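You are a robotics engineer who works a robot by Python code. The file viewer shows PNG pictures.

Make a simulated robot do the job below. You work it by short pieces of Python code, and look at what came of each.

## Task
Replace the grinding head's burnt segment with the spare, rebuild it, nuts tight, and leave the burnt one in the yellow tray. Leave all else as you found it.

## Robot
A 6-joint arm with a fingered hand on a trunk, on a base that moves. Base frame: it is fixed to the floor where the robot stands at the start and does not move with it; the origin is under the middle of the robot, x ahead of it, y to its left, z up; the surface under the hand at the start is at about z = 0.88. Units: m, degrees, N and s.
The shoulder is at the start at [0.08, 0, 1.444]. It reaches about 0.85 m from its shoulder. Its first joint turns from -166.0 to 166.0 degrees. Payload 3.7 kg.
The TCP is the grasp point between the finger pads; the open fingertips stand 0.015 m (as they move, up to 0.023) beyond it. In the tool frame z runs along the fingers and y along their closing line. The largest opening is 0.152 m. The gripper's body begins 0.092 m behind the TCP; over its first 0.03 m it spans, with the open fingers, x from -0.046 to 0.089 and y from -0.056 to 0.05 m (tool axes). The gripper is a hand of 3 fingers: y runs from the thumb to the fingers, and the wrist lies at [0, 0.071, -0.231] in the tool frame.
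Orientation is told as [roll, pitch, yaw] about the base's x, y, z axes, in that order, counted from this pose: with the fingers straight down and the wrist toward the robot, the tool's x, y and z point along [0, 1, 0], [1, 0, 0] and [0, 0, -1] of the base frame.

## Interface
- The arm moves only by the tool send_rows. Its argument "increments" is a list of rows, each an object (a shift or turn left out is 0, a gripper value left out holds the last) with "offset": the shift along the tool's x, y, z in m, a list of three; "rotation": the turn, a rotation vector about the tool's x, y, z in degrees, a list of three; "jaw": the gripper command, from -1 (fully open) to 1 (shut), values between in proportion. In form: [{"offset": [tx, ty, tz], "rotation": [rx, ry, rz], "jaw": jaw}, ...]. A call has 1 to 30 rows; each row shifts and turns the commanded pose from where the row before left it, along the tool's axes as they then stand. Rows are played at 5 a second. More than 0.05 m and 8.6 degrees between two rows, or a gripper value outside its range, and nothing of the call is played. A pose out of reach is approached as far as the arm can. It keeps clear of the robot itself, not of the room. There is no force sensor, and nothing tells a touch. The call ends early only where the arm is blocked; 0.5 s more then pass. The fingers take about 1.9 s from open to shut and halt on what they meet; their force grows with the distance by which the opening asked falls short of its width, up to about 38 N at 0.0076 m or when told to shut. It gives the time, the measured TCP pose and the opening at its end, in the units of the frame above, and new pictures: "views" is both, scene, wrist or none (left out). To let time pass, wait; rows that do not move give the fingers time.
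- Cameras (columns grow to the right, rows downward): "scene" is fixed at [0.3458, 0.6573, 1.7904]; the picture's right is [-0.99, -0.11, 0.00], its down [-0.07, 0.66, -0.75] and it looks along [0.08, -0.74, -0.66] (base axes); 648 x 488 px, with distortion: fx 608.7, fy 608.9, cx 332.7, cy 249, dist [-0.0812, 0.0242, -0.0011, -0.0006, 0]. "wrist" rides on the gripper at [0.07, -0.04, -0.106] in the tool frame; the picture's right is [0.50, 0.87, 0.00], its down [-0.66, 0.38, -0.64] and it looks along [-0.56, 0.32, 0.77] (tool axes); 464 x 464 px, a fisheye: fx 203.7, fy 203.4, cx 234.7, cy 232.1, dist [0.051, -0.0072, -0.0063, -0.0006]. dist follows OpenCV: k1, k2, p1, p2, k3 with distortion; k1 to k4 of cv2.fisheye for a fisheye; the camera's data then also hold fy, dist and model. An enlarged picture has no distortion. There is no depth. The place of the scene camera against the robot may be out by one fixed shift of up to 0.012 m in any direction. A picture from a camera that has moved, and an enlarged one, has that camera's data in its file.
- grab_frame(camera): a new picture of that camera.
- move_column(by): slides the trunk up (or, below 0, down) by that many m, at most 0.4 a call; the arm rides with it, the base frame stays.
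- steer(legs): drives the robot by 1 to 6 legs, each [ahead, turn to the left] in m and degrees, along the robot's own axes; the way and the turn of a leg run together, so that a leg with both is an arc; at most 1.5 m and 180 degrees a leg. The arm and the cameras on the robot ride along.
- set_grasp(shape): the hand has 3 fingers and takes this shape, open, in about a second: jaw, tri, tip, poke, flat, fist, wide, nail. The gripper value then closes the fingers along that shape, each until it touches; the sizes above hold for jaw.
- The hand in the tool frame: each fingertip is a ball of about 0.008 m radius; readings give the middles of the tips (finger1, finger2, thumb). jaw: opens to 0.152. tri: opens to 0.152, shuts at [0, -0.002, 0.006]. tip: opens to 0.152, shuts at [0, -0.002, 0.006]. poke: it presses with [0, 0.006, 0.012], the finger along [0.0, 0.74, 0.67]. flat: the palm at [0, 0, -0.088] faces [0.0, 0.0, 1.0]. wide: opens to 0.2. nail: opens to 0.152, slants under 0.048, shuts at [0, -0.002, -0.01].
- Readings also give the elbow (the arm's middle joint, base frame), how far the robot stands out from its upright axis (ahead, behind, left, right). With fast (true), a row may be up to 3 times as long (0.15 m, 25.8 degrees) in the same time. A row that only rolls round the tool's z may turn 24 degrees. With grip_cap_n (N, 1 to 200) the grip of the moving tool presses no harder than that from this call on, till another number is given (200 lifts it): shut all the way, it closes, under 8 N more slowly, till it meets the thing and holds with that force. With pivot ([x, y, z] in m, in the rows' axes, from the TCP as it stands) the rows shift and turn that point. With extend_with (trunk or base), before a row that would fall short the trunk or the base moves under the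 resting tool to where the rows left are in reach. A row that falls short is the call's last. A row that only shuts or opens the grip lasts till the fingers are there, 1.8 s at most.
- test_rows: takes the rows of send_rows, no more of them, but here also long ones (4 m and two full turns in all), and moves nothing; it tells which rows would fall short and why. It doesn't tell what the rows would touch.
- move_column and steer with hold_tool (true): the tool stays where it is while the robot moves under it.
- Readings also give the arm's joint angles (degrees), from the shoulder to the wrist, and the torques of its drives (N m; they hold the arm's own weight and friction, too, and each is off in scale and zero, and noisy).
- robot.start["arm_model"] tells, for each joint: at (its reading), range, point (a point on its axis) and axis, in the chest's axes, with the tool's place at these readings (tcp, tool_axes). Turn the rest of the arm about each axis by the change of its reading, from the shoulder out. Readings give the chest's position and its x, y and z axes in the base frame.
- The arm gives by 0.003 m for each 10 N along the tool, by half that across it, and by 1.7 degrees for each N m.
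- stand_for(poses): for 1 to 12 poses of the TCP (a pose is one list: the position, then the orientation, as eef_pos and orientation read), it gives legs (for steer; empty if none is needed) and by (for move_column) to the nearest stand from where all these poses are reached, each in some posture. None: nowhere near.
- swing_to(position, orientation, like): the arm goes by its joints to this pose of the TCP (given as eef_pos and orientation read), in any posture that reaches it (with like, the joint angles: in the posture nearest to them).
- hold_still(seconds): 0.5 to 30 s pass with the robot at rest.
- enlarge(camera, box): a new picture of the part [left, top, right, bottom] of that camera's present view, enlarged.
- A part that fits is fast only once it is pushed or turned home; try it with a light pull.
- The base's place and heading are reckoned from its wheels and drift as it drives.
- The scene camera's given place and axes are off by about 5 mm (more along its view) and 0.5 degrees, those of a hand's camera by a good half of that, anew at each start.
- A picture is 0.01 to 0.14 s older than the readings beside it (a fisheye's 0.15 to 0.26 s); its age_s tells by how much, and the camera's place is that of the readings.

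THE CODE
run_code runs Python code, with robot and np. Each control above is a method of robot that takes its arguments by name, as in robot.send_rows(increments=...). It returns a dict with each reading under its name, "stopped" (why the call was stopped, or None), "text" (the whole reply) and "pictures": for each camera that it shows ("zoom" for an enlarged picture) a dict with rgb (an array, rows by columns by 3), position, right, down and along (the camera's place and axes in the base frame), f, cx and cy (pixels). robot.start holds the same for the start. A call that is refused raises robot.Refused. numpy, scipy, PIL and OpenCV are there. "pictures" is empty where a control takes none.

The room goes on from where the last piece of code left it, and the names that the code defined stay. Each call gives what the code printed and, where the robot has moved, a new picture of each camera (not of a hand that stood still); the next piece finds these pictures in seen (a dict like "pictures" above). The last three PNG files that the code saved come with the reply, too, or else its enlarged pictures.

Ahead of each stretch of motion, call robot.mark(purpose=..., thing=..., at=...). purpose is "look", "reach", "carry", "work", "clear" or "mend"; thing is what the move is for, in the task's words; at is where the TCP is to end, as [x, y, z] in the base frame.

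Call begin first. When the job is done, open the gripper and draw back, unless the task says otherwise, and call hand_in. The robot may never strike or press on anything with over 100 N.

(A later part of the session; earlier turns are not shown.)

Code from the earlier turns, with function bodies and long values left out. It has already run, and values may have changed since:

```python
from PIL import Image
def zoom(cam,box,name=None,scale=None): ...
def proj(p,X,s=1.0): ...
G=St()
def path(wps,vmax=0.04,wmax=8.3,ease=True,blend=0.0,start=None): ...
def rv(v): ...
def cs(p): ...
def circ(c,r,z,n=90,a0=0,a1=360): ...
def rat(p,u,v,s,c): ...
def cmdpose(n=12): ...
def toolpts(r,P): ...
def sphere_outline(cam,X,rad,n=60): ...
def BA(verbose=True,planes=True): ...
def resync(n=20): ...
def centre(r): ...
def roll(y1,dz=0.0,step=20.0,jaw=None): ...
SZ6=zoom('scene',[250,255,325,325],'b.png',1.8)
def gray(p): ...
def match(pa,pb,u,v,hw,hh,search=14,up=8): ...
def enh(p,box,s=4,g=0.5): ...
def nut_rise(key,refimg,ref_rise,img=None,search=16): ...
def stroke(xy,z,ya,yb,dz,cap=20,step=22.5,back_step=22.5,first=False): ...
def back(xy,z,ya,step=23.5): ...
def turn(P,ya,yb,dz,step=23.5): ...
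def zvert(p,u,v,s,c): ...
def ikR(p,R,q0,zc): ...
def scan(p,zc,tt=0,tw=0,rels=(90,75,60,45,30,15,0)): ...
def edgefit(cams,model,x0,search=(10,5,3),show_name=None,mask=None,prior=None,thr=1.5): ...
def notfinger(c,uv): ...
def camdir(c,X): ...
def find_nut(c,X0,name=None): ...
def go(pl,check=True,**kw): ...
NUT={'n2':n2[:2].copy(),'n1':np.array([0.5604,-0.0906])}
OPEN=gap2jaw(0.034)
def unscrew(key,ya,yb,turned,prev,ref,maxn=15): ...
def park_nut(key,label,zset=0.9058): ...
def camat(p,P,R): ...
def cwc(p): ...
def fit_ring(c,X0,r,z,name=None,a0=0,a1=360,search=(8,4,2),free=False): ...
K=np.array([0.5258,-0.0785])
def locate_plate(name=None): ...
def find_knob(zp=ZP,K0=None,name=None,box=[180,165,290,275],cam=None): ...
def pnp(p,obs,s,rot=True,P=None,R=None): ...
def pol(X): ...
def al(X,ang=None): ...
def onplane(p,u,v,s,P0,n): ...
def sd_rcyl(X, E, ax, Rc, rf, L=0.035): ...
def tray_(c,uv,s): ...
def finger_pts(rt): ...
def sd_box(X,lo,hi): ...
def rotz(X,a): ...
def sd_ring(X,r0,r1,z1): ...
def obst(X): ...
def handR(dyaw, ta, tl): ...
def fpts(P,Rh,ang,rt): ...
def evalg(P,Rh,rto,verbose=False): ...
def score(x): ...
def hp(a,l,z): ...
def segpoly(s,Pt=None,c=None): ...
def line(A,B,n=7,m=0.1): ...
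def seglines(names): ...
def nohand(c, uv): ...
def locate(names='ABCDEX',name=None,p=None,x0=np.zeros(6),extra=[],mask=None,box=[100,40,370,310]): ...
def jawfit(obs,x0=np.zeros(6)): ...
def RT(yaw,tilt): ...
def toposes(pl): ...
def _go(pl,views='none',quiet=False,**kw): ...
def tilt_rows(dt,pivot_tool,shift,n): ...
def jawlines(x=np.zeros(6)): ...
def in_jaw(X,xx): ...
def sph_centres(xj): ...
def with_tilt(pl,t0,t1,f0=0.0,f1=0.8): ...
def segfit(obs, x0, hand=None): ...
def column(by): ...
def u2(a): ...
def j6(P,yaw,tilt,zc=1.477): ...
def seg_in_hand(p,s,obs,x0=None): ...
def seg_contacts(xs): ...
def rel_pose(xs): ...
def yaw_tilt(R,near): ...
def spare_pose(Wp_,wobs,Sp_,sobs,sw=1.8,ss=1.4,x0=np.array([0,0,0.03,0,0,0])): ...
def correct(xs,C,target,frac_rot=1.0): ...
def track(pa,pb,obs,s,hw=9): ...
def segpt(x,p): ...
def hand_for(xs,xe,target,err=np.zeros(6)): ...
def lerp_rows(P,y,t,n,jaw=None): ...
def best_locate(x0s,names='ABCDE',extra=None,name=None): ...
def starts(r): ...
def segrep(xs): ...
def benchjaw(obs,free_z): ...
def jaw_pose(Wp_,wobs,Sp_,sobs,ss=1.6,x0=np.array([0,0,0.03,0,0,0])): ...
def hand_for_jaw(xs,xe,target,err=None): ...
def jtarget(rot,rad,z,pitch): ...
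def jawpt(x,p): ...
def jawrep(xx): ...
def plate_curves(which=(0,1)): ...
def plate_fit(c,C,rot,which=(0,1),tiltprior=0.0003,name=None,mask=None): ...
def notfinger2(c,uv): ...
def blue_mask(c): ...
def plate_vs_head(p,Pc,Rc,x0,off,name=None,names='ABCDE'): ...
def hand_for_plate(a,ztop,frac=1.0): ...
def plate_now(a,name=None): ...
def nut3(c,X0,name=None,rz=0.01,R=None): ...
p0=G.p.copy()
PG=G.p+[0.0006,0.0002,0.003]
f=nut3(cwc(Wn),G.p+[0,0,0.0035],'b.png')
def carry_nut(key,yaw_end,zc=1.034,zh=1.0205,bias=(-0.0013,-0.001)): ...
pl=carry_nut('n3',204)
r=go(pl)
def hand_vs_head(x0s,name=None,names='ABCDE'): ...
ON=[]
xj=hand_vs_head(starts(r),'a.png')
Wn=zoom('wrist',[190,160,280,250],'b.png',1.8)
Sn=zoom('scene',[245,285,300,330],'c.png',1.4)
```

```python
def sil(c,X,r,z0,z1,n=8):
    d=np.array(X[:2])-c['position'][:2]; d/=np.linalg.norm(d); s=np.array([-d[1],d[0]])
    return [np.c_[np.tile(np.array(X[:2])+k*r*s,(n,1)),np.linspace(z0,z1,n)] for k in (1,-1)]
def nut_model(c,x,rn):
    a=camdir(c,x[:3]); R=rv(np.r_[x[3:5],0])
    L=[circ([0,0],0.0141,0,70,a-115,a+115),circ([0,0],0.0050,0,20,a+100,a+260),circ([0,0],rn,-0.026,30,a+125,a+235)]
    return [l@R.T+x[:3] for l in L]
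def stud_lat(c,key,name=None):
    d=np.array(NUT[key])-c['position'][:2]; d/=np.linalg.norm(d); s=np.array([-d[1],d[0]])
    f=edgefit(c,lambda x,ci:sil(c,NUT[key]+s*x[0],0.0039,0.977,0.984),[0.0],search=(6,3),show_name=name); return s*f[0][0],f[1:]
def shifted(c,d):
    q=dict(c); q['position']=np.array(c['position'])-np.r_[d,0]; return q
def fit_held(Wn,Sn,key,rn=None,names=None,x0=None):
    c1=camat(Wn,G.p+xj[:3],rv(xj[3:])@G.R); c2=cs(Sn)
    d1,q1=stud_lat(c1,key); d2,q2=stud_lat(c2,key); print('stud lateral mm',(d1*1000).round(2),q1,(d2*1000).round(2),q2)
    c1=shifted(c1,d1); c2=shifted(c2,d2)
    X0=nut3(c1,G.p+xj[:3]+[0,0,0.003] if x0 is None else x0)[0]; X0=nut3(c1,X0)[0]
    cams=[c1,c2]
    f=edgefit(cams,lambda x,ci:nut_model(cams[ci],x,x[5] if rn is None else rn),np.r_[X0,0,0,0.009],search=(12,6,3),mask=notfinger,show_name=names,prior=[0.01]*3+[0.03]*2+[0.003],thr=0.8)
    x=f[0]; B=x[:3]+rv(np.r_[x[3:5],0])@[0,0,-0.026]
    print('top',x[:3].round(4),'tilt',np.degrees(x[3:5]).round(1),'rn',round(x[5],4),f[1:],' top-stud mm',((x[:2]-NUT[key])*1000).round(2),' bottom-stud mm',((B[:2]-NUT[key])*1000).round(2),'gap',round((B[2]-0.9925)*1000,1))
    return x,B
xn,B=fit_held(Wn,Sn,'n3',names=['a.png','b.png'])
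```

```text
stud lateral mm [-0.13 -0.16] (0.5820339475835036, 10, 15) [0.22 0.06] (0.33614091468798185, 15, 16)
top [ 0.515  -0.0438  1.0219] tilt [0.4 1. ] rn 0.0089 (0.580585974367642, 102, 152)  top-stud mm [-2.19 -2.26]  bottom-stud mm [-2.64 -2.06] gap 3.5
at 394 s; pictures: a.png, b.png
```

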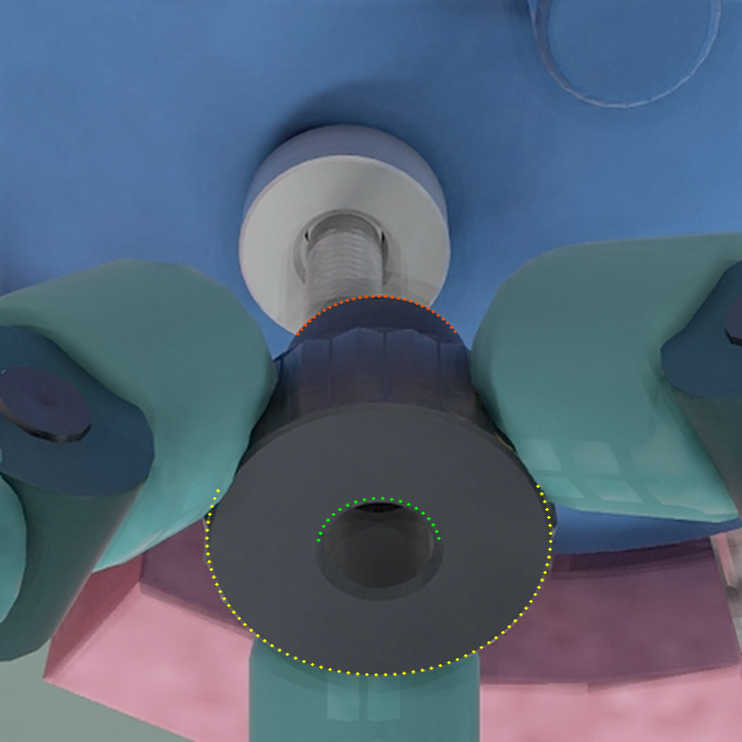

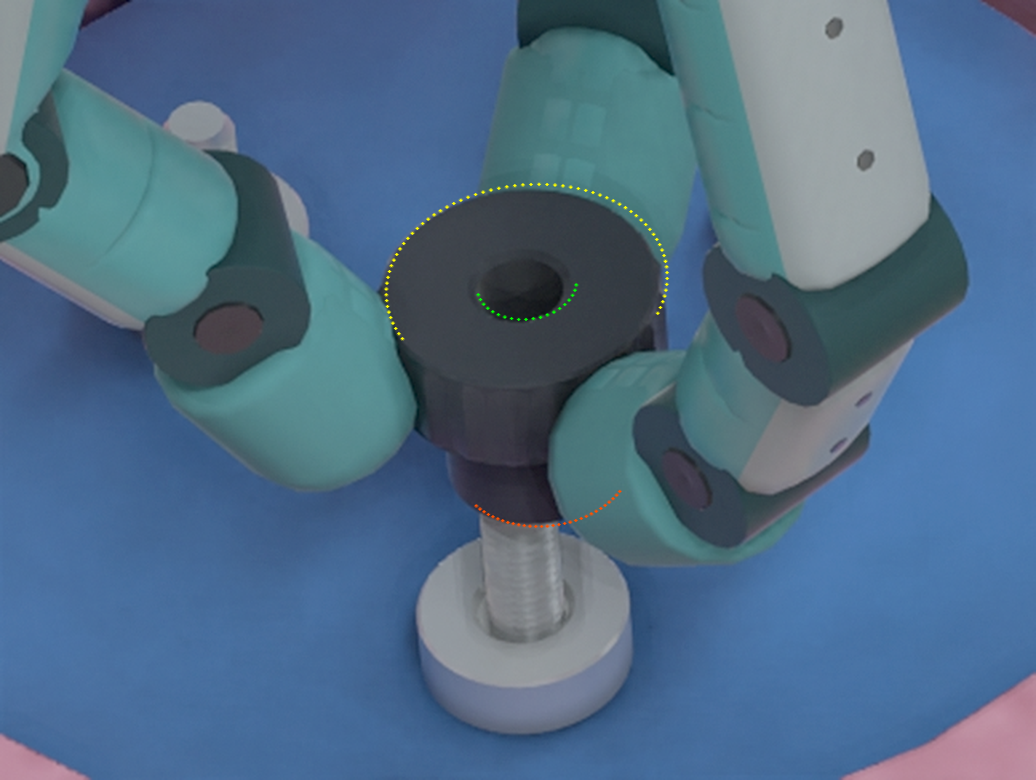

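```python
P=G.p+[0.0021,0.0023,-0.001]
r=go([(G.p+(P-G.p)*f,G.yaw,None) for f in (0.6,1.0)])
xj=hand_vs_head([xj]+starts(r)[:2])
Wn=zoom('wrist',[190,160,280,250]); Sn=zoom('scene',[245,285,300,330])
xn,B=fit_held(Wn,Sn,'n3',rn=0.0088,names=['a.png','b.png'])
```

```text
t 394.7 pos [0.5165, -0.0401, 1.0163] ori [-0.2, -0.3, -156.2] gap 0.0234 stopped None
  tips [[0.0162, 0.0093, 0.0041], [-0.0161, 0.0089, 0.0046], [-0.0008, -0.0165, 0.005]] q [-105.8, 21.3, 0.0, 93.1, -9.2, -75.7, -166.6] tq [-0.02, 12.8, -0.25, 5.29, -0.15, 0.62, 0.01] chest [0.1005, -0.247, 1.4763]
  err mm [-1.4829  0.0919 -3.2   ]
true-cmd mm [-1.46 -0.14 -2.81] deg [ 0.27  0.46 -0.19] fit 0.25 228 236 TCP [ 0.5165 -0.0403  1.0167]
stud lateral mm [-0.11 -0.16] (0.827593612527602, 11, 15) [0.22 0.06] (0.24993630368042175, 15, 16)
top [ 0.5152 -0.0403  1.0189] tilt [-1.  -0.8] rn 0.009 (0.5001608635410408, 103, 155)  top-stud mm [-1.95  1.22]  bottom-stud mm [-1.6   0.74] gap 0.4
at 395 s; pictures: scene, wrist, a.png, b.png
```

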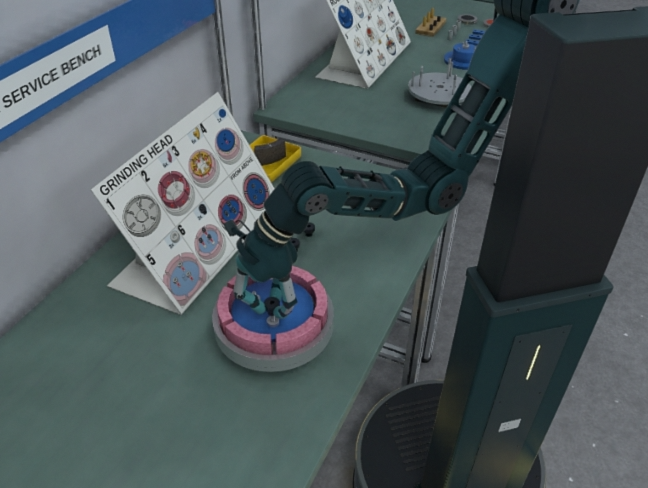

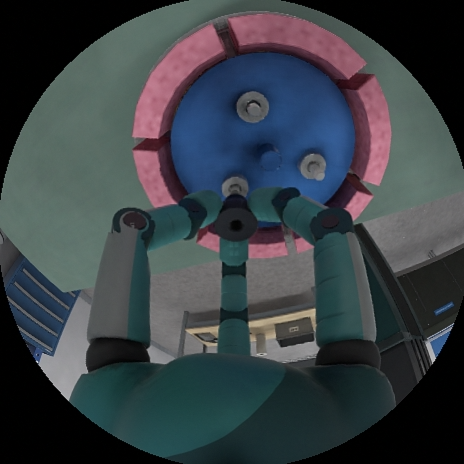

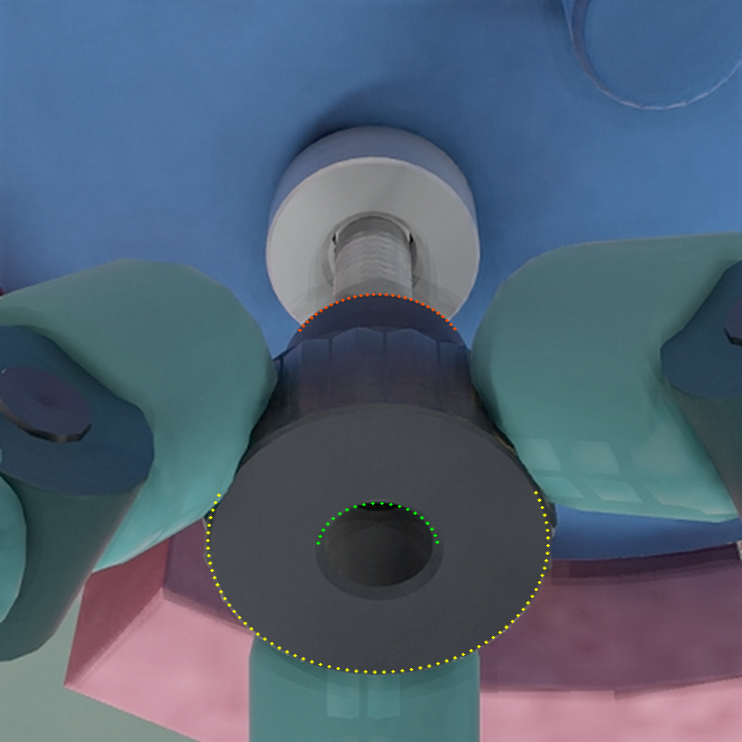

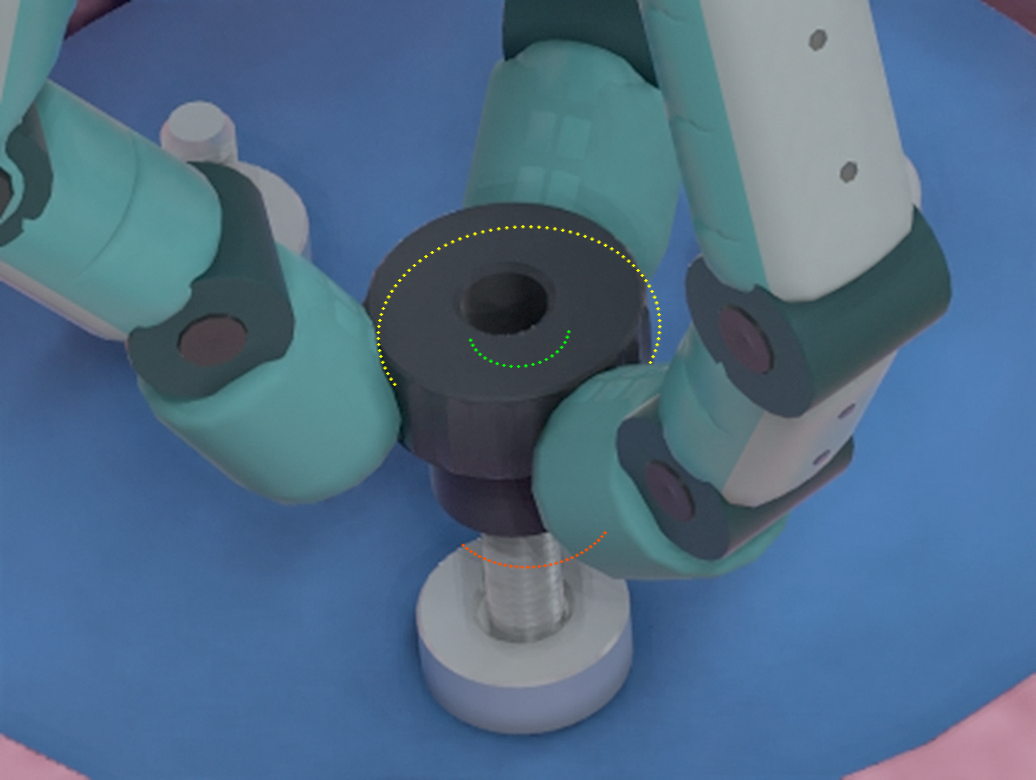

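```python
def dark_edge(c,uv):
    return notfinger(c,uv)|True
def fit_held(Wn,Sn,key,rn=0.0088,names=None):
    c1=camat(Wn,G.p+xj[:3],rv(xj[3:])@G.R); c2=cs(Sn)
    X0=nut3(c1,G.p+xj[:3]+[0,0,0.003])[0]; X0=nut3(c1,X0)[0]
    d=X0-c1['position']; d/=np.linalg.norm(d)
    cams=[c1,c2]; res=[]
    for s in np.arange(-0.006,0.0061,0.0015):
        f=edgefit(cams,lambda x,ci:nut_model(cams[ci],x,rn),np.r_[X0+d*s,0,0],search=(9,5,3),prior=[0.01]*3+[0.02]*2,thr=0.8); res.append(f)
    f=max(res,key=lambda f:f[2]); f=edgefit(cams,lambda x,ci:nut_model(cams[ci],x,rn),f[0],search=(5,3),prior=[0.01]*3+[0.02]*2,thr=0.8,show_name=names)
    x=f[0]; B=x[:3]+rv(np.r_[x[3:5],0])@[0,0,-0.026]
    print('top',x[:3].round(4),'tilt',np.degrees(x[3:5]).round(1),f[1:],' top-stud mm',((x[:2]-NUT[key])*1000).round(2),' bottom-stud mm',((B[:2]-NUT[key])*1000).round(2),'gap',round((B[2]-0.9925)*1000,1),'top-TCP',((x[:3]-G.p-xj[:3])*1000).round(1))
    return x,B
xn,B=fit_held(Wn,Sn,'n3',names=['a.png','b.png'])
```

```text
top [ 0.5171 -0.0421  1.021 ] tilt [1.7 1.7] (0.4427972350993263, 156, 221)  top-stud mm [-0.12 -0.65]  bottom-stud mm [-0.88  0.14] gap 2.5 top-TCP [ 0.5 -1.8  4.3]
at 395 s; pictures: a.png, b.png
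```

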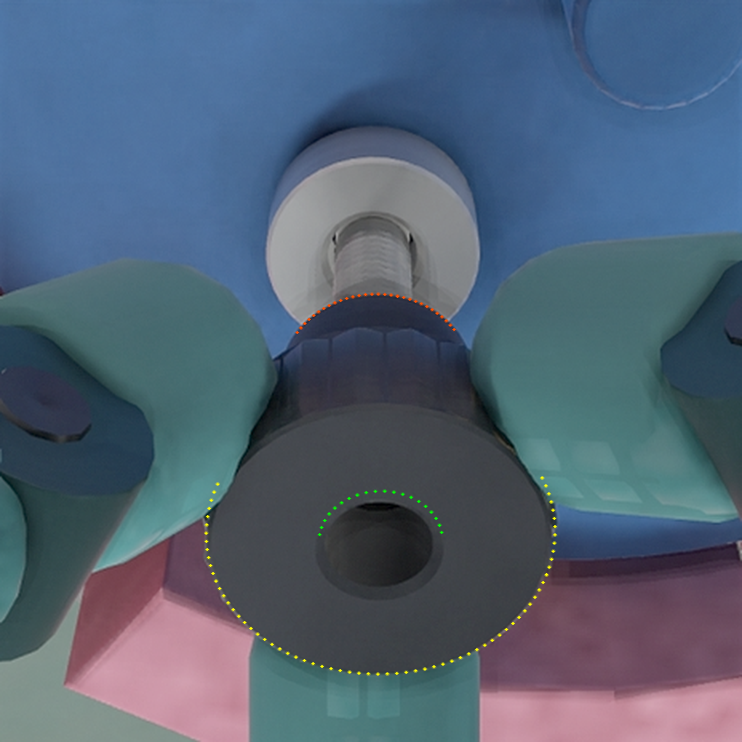

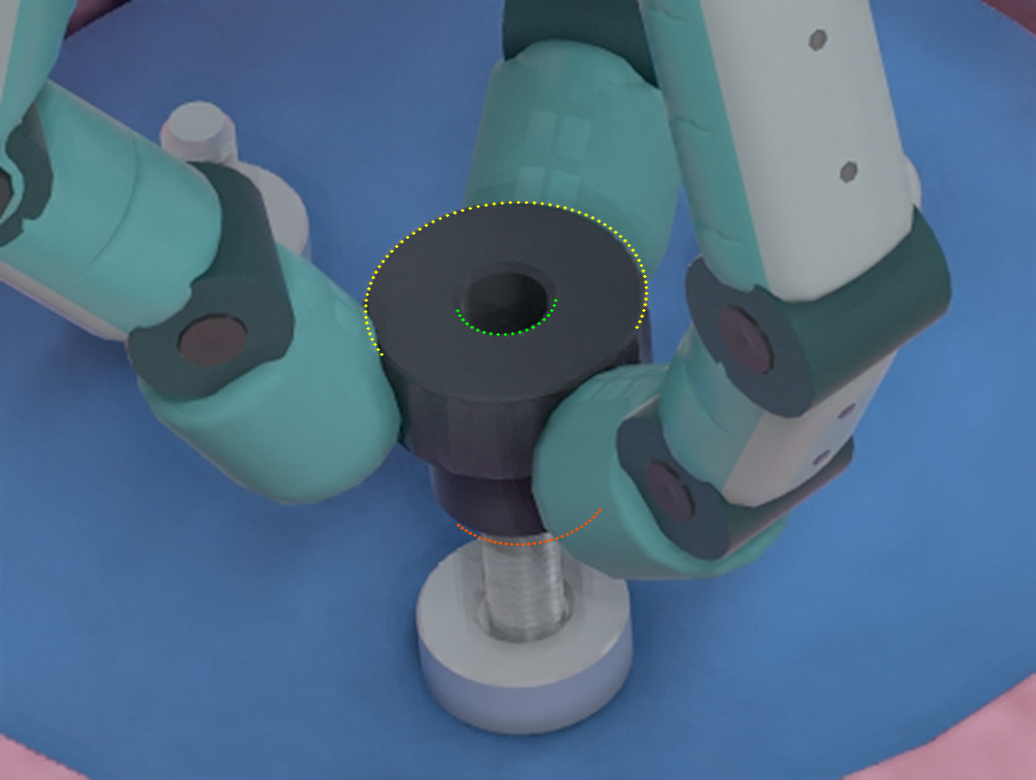

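```python
p0=G.p.copy(); d=np.array([0.0002,0.0003,0])
r=go([(p0+d+[0,0,-z],G.yaw,None) for z in (0.0015,0.0035,0.0055,0.008)])
xj=hand_vs_head([xj]+starts(r)[:2])
Wn=zoom('wrist',[190,160,280,250]); Sn=zoom('scene',[245,285,300,330])
xn,B=fit_held(Wn,Sn,'n3',names=['a.png','b.png'])
```

```text
t 396.0 pos [0.5171, -0.0391, 1.0108] ori [-0.2, -0.3, -156.2] gap 0.0235 stopped None
  tips [[0.0162, 0.0093, 0.0041], [-0.0161, 0.0089, 0.0046], [-0.0008, -0.0165, 0.005]] q [-105.9, 21.2, 0.0, 91.9, -9.4, -74.5, -166.3] tq [-0.4, 11.84, -0.63, 5.54, 0.01, 0.77, 0.12] chest [0.1006, -0.2473, 1.4763]
  err mm [-1.0829  0.7919 -0.7   ]
true-cmd mm [-1.46  0.14 -1.22] deg [ 0.25  0.51 -0.16] fit 0.25 222 230 TCP [ 0.5167 -0.0398  1.0103]
top [ 0.5174 -0.0414  1.0148] tilt [0.7 2. ] (0.49790863975944916, 152, 228)  top-stud mm [0.23 0.11]  bottom-stud mm [-0.66  0.45] gap -3.7 top-TCP [ 0.7 -1.6  4.5]
at 396 s; pictures: scene, wrist, a.png, b.png
```

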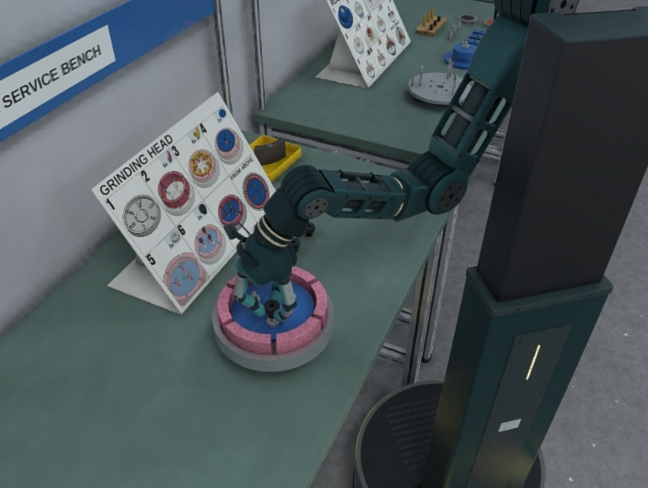

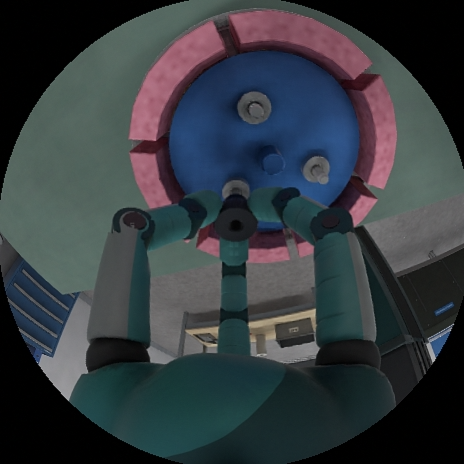

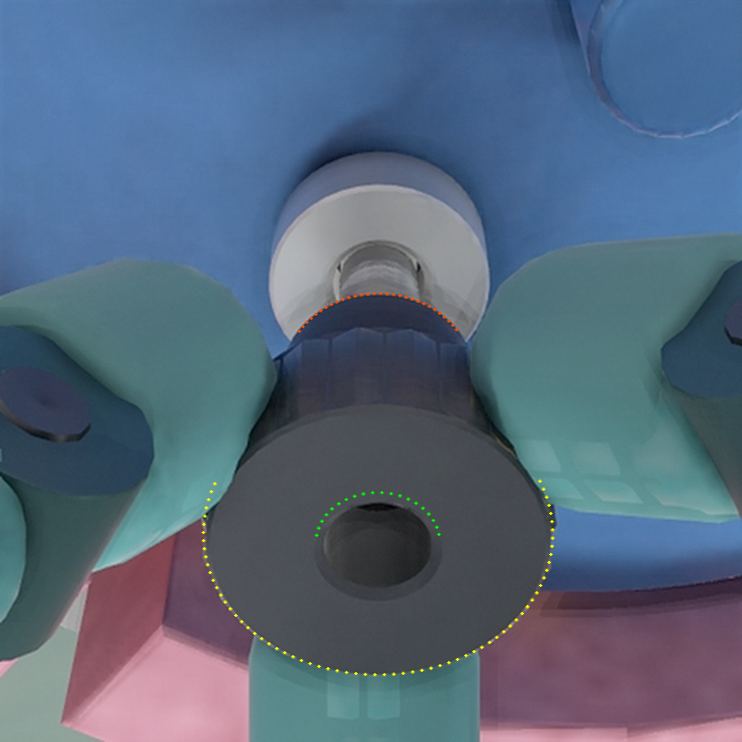

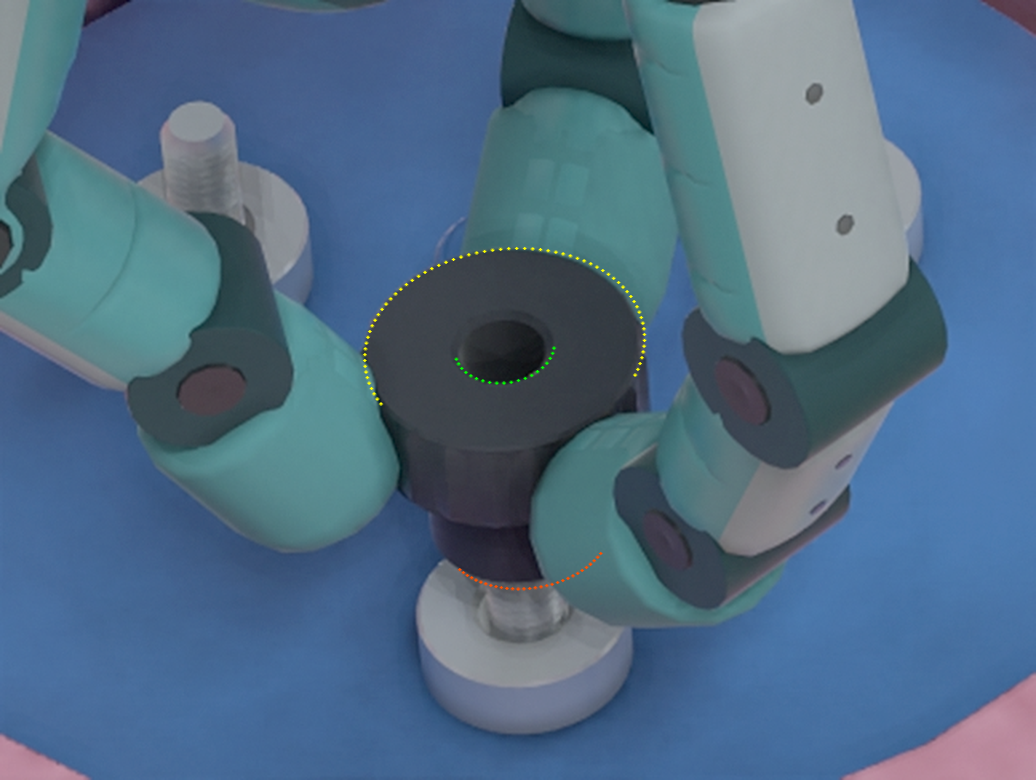

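```python
p0=G.p.copy(); T=np.r_[p0[:2]+[-0.0002,-0.0003],1.0010]
r=go([(p0+(T-p0)*f,G.yaw,None) for f in (0.25,0.55,0.82,1.0)])
xj=hand_vs_head([xj]+starts(r)[:2])
Wn=zoom('wrist',[190,160,280,250]); Sn=zoom('scene',[245,285,300,330])
xn,B=fit_held(Wn,Sn,'n3',names=['a.png','b.png'])
print(nut_rise('n3',SZ6,0.0,search=50)[:3])
```

```text
t 397.3 pos [0.5184, -0.0395, 1.0018] ori [-0.2, -0.3, -156.2] gap 0.0233 stopped None
  tips [[0.0162, 0.0093, 0.0041], [-0.0161, 0.0089, 0.0046], [-0.0008, -0.0165, 0.005]] q [-105.9, 20.8, 0.0, 90.4, -9.5, -72.6, -166.0] tq [-1.12, 11.83, 0.36, 5.22, 0.44, 0.81, 0.25] chest [0.1004, -0.2469, 1.4775]
  err mm [0.4171 0.6919 0.8   ]
true-cmd mm [-0.99 -0.04 -0.18] deg [ 0.19  0.42 -0.19] fit 0.25 219 225 TCP [ 0.517  -0.0402  1.0008]
top [ 0.5177 -0.0421  1.0055] tilt [1.  1.7] (0.5799368656651531, 160, 232)  top-stud mm [ 0.53 -0.58]  bottom-stud mm [-0.23 -0.1 ] gap -13.0 top-TCP [ 0.7 -1.8  4.7]
(np.float64(0.004971951727557497), np.float64(0.12686201998504454), 0.943)
at 397 s; pictures: scene, wrist, a.png, b.png
```

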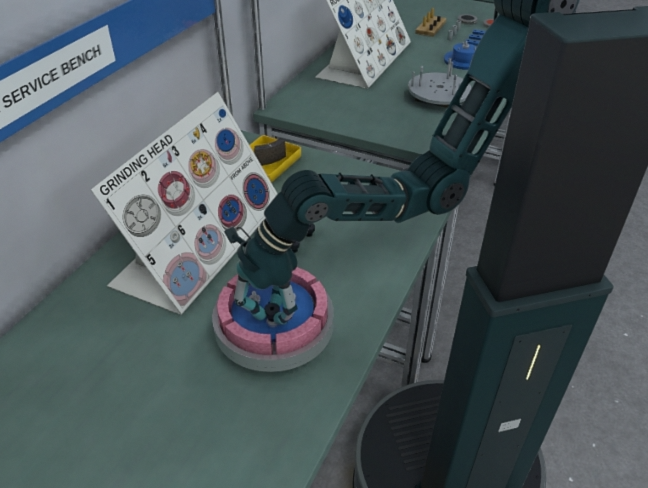

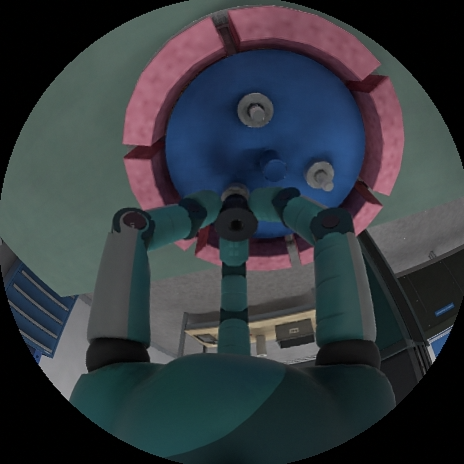

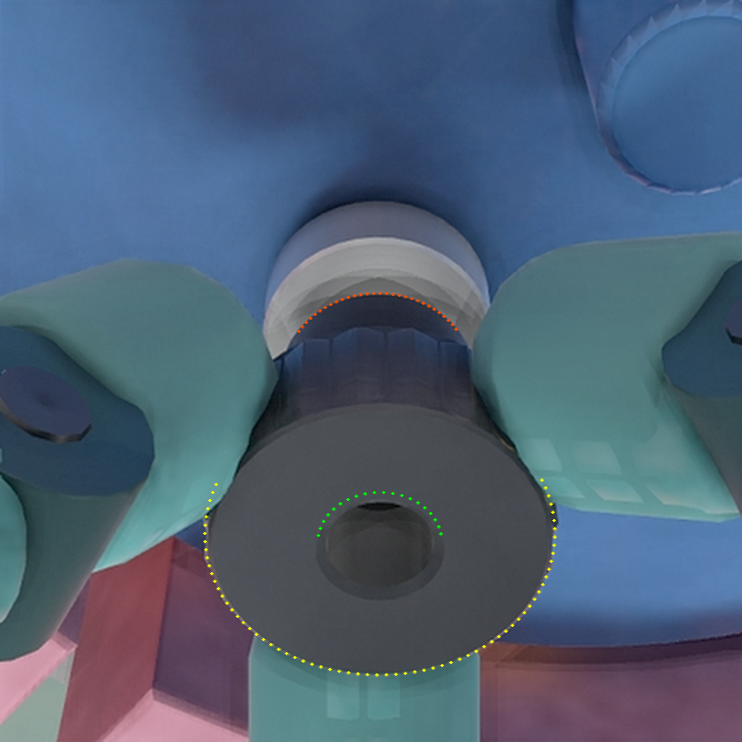

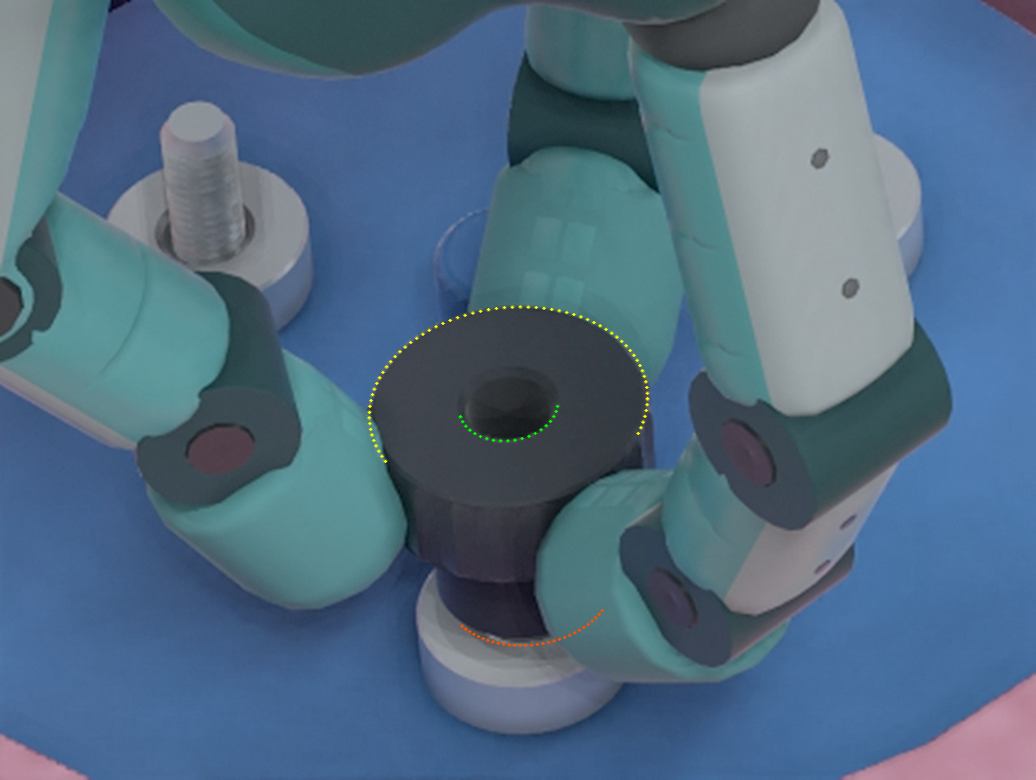

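```python
robot.mark(purpose='work',thing='thumb nut',at=[float(NUT['n3'][0]),float(NUT['n3'][1]),1.002])
p0=G.p.copy(); T=np.r_[NUT['n3'],1.0002]
ys=np.linspace(204,112,5)[1:]
r=go([(p0+(T-p0)*(i+1)/4,y,1.0) for i,y in enumerate(ys)],grip_cap_n=20)
Wn=zoom('wrist',[190,160,280,250],'a.png')
r=go(back(NUT['n3'],1.0030,207))
rise,lat,q,img=nut_rise('n3',SZ6,0.0,search=50); print(rise,lat,q)
Sn=zoom('scene',[245,285,300,330],'b.png')
```

```text
t 398.6 pos [0.5177, -0.0423, 1.0006] ori [-0.2, 0.1, 111.9] gap 0.0234 stopped None
  tips [[0.0162, 0.0093, 0.0041], [-0.0161, 0.0089, 0.0046], [-0.0008, -0.0165, 0.005]] q [-111.7, 37.3, 0.0, 61.3, -39.7, -110.5, -78.5] tq [-2.98, 14.04, -0.17, 4.8, 0.71, 0.41, 0.29] chest [0.1008, -0.2466, 1.4775]
  err mm [ 0.5171 -0.8081  0.4   ]
t 401.3 pos [0.5184, -0.04, 1.0017] ori [-0.1, 0.2, -153.0] gap 0.0352 stopped None
  tips [[0.0217, 0.0131, 0.0059], [-0.0224, 0.0129, 0.0057], [-0.0004, -0.0253, 0.0059]] q [-105.2, 20.3, 0.0, 91.2, -6.8, -71.9, -169.8] tq [-0.79, 11.31, 0.14, 5.44, 0.01, 0.63, 0.02] chest [0.1001, -0.2461, 1.4775]
  err mm [ 1.2171  1.4919 -1.3   ]
0.00478780536727759 0.3351263896152279 0.948
at 401 s; pictures: scene, wrist, a.png, b.png
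```

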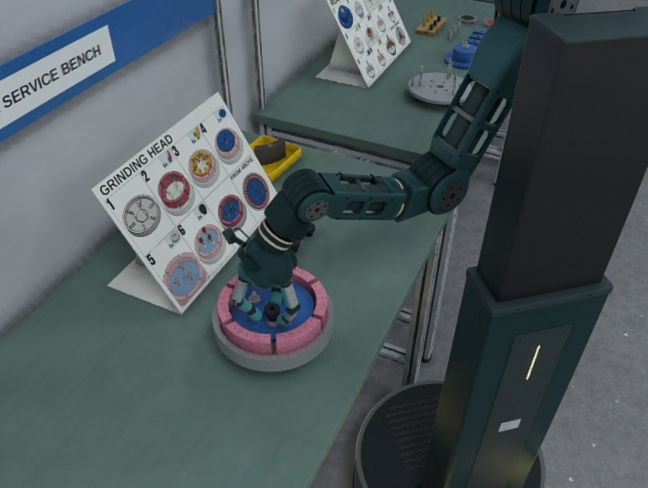

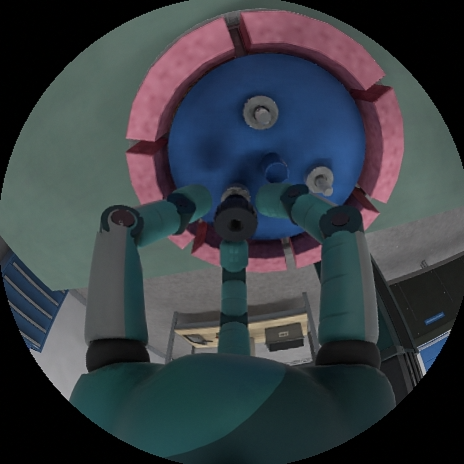

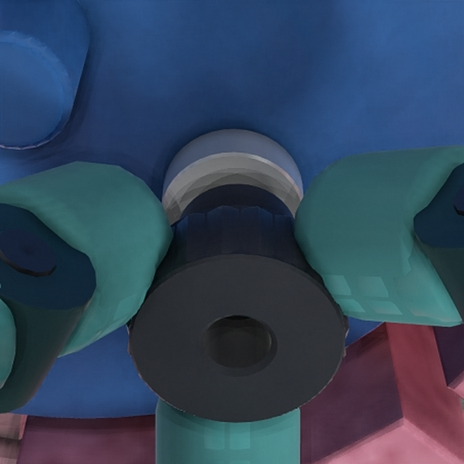

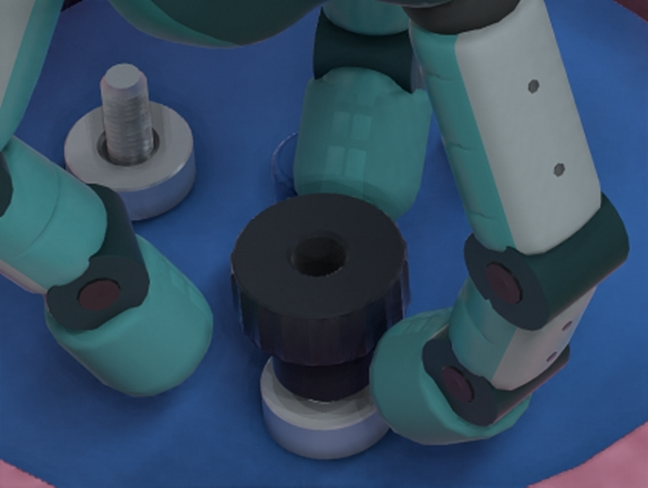

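```python
def screw(key,ya,yb,turned,prev,ref_rise=0.0,maxn=15,stop_at=0.0004):
    c=NUT[key]
    for k in range(maxn):
        r=go(turn(G.p,G.yaw,yb,-0.0008),grip_cap_n=20,quiet=True); turned+=ya-yb; gap=r['finger_gap']; st=r['stopped']
        r=go(back(c,max(1.0022,0.9985+prev-0.0003),ya),quiet=True)
        rise,lat,q,img=nut_rise(key,SZ6,ref_rise,search=50)
        print(r['time_s'],turned,'rise',round(rise*1000,2),'lat',round(lat,2),q,'gap',gap,r['eef_pos'],round(G.p[2],4))
        d=prev-rise; prev=rise
        if st or r['stopped'] or d<0.0001 or d>0.0008 or q<0.7 or gap<0.02 or rise<stop_at: break
    return turned,prev,img
turned,prev,img=screw('n3',207,105,92,rise,maxn=4)
```

```text
406.5 194 rise 4.42 lat 0.5 0.938 gap 0.0244 [0.5189, -0.0399, 1.0025] 1.003
411.4 296 rise 4.05 lat 0.17 0.943 gap 0.0248 [0.5163, -0.0404, 1.0024] 1.0026
416.4 398 rise 3.78 lat 0.61 0.945 gap 0.0251 [0.5178, -0.0404, 1.0014] 1.0023
421.4 500 rise 3.31 lat 0.0 0.954 gap 0.0228 [0.5173, -0.0418, 1.0002] 1.0022
at 421 s; pictures: scene, wrist, 835_zoom.png, 840_zoom.png, 845_zoom.png
```

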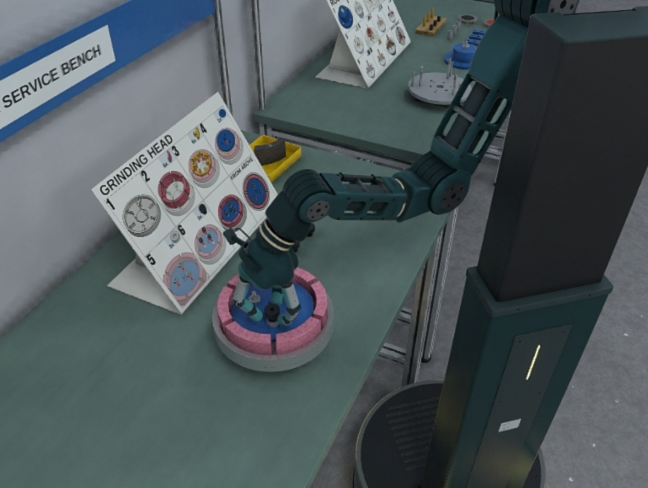

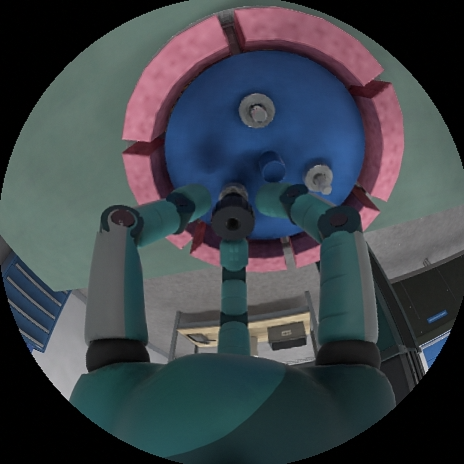

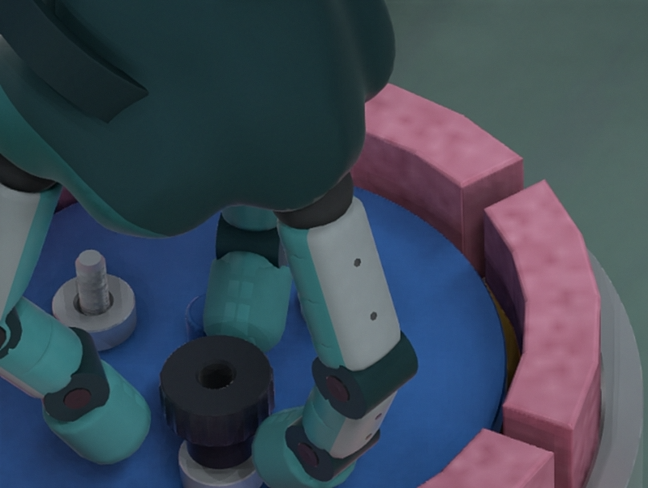

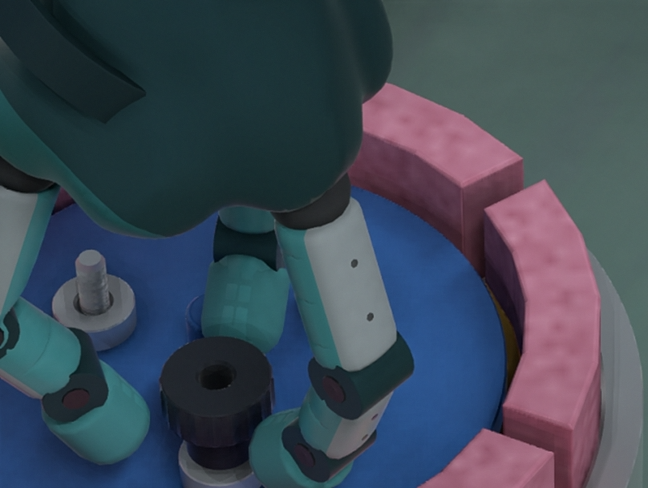

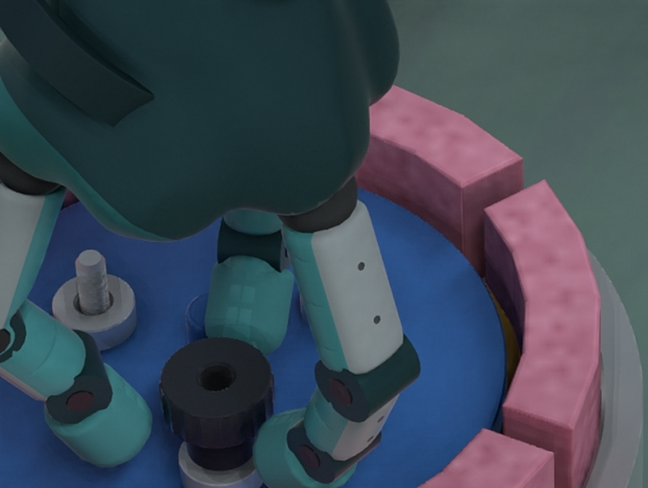

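```python
turned,prev,img=screw('n3',207,105,turned,prev,maxn=9,stop_at=0.0006)
Image.fromarray(img['rgb']).save('a.png')
```

```text
426.5 602 rise 2.95 lat 0.17 0.956 gap 0.0231 [0.5174, -0.0414, 1.0006] 1.0022
431.2 704 rise 2.67 lat 0.36 0.94 gap 0.0227 [0.5184, -0.0393, 1.0011] 1.0022
436.3 806 rise 2.3 lat 0.27 0.945 gap 0.0223 [0.5179, -0.0417, 1.0005] 1.0022
440.9 908 rise 2.03 lat 0.46 0.963 gap 0.0225 [0.5174, -0.042, 1.0031] 1.0022
446.0 1010 rise 1.66 lat 0.38 0.933 gap 0.0226 [0.5175, -0.0395, 1.0007] 1.0022
451.1 1112 rise 1.29 lat 0.29 0.94 gap 0.0225 [0.5184, -0.0404, 1.0008] 1.0022
456.7 1214 rise 0.92 lat 0.21 0.948 gap 0.0221 [0.5169, -0.04, 1.0011] 1.0022
462.1 1316 rise 0.55 lat 0.13 0.939 gap 0.0226 [0.5174, -0.0412, 0.9994] 1.0022
at 462 s; pictures: scene, wrist, a.png
```

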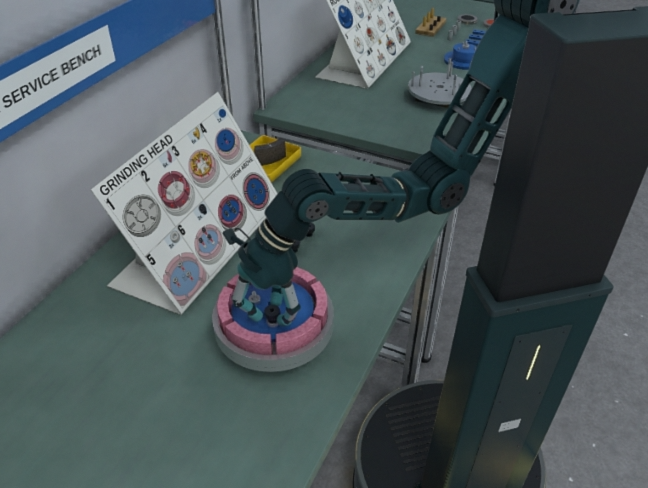

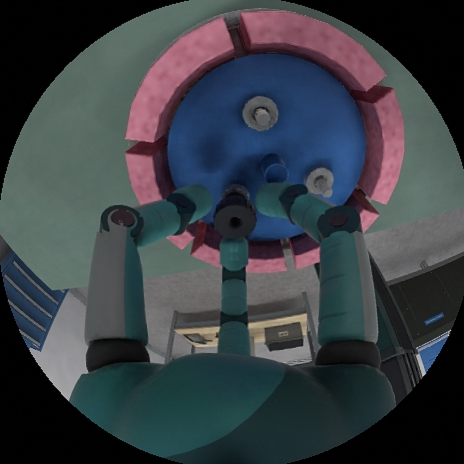

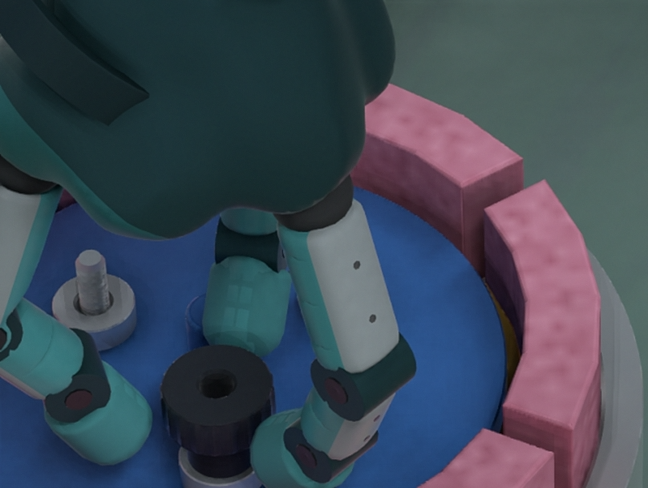

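```python
turned,prev,img=screw('n3',207,105,turned,prev,maxn=1,stop_at=0.0)
print([k for k in G.last.keys()])
def tq(r): 
    for k in r:
        if 'torq' in k: return np.array(r[k])
WB=[190,160,280,250]
def tighten_step(dy,first=False):
    P=G.p.copy(); pl=[(P,G.yaw,1.0)] if first else []
    n=int(np.ceil(dy/15)); pl+=[(P+[0,0,-0.0001*(i+1)],G.yaw-dy*(i+1)/n,1.0) for i in range(n)]
    r=go(pl,grip_cap_n=200,quiet=True)
    print(r['time_s'],'cmd yaw',round(G.yaw,1),'lag',round((r['orientation'][2]-G.yaw+180)%360-180,1),'tq',tq(r),'gap',r['finger_gap'],'stopped',r['stopped'],'tips',r['fingertips'])
    return r,zoom('wrist',WB)
r,T0=tighten_step(30,True)
Image.fromarray(T0['rgb']).resize((835,835),Image.LANCZOS).save('a.png')
```

```text
467.1 1418 rise 0.18 lat 0.04 0.956 gap 0.0226 [0.5169, -0.0423, 0.9999] 1.0022
['stopped', 'text', 'time_s', 'eef_pos', 'orientation', 'finger_gap', 'shape', 'fingertips', 'joint angles', 'joint torques', 'elbow', "joints allow a turn about the tool's z of", 'trunk travel left (down, up)', 'robot x, y, heading', 'stands out', 'chest position', 'chest axes', 'pictures']
468.6 cmd yaw 177.0 lag 0.0 tq [-1.49 12.67 -0.08  5.71  0.03  0.31  0.18] gap 0.0216 stopped None tips [[0.015, 0.0093, 0.0058], [-0.0172, 0.0097, 0.0055], [0.0, -0.0175, 0.0063]]
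at 469 s; pictures: scene, wrist, a.png
```

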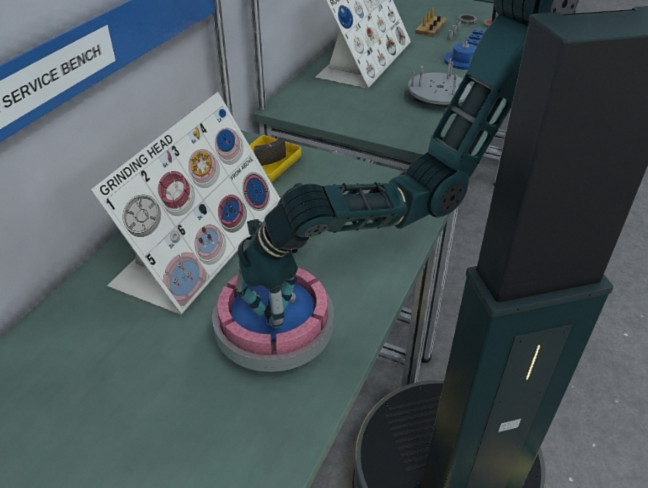

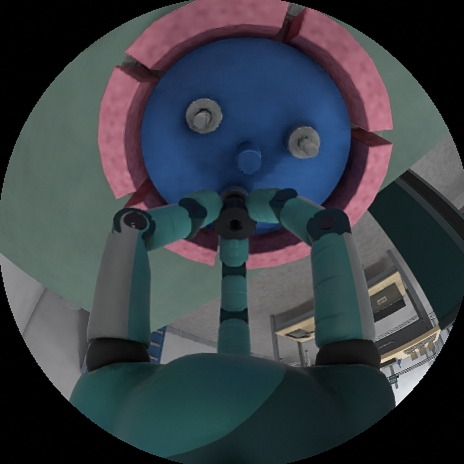

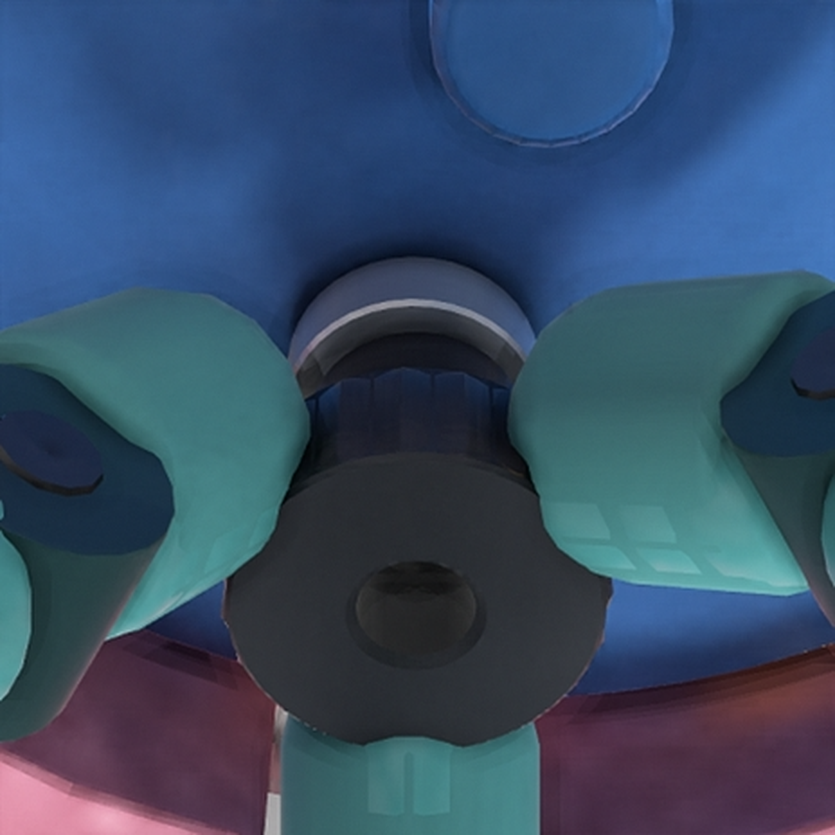

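```python
r,T1=tighten_step(25)
r,T2=tighten_step(20) if abs(tq(r)[6])<0.45 else (r,T1)
o=Image.new('RGB',(1392,464))
for i,p in enumerate((T0,T1,T2)): o.paste(Image.fromarray((np.clip((p['rgb']/255.)**0.6,0,1)*255).astype(np.uint8)),(464*i,0))
o.save('a.png')
```

```text
469.4 cmd yaw 152.0 lag 0.3 tq [-2.09 14.62 -0.17  5.37 -0.02  0.45  0.27] gap 0.0218 stopped None tips [[0.0146, 0.0087, 0.0043], [-0.0172, 0.0097, 0.0055], [0.0001, -0.0174, 0.0051]]
470.2 cmd yaw 132.0 lag 0.2 tq [-0.74 16.87 -0.49  5.75 -0.38  0.37  0.27] gap 0.0218 stopped None tips [[0.0139, 0.0081, 0.005], [-0.0172, 0.0097, 0.0055], [0.0001, -0.0174, 0.0051]]
at 470 s; pictures: scene, wrist, a.png
```

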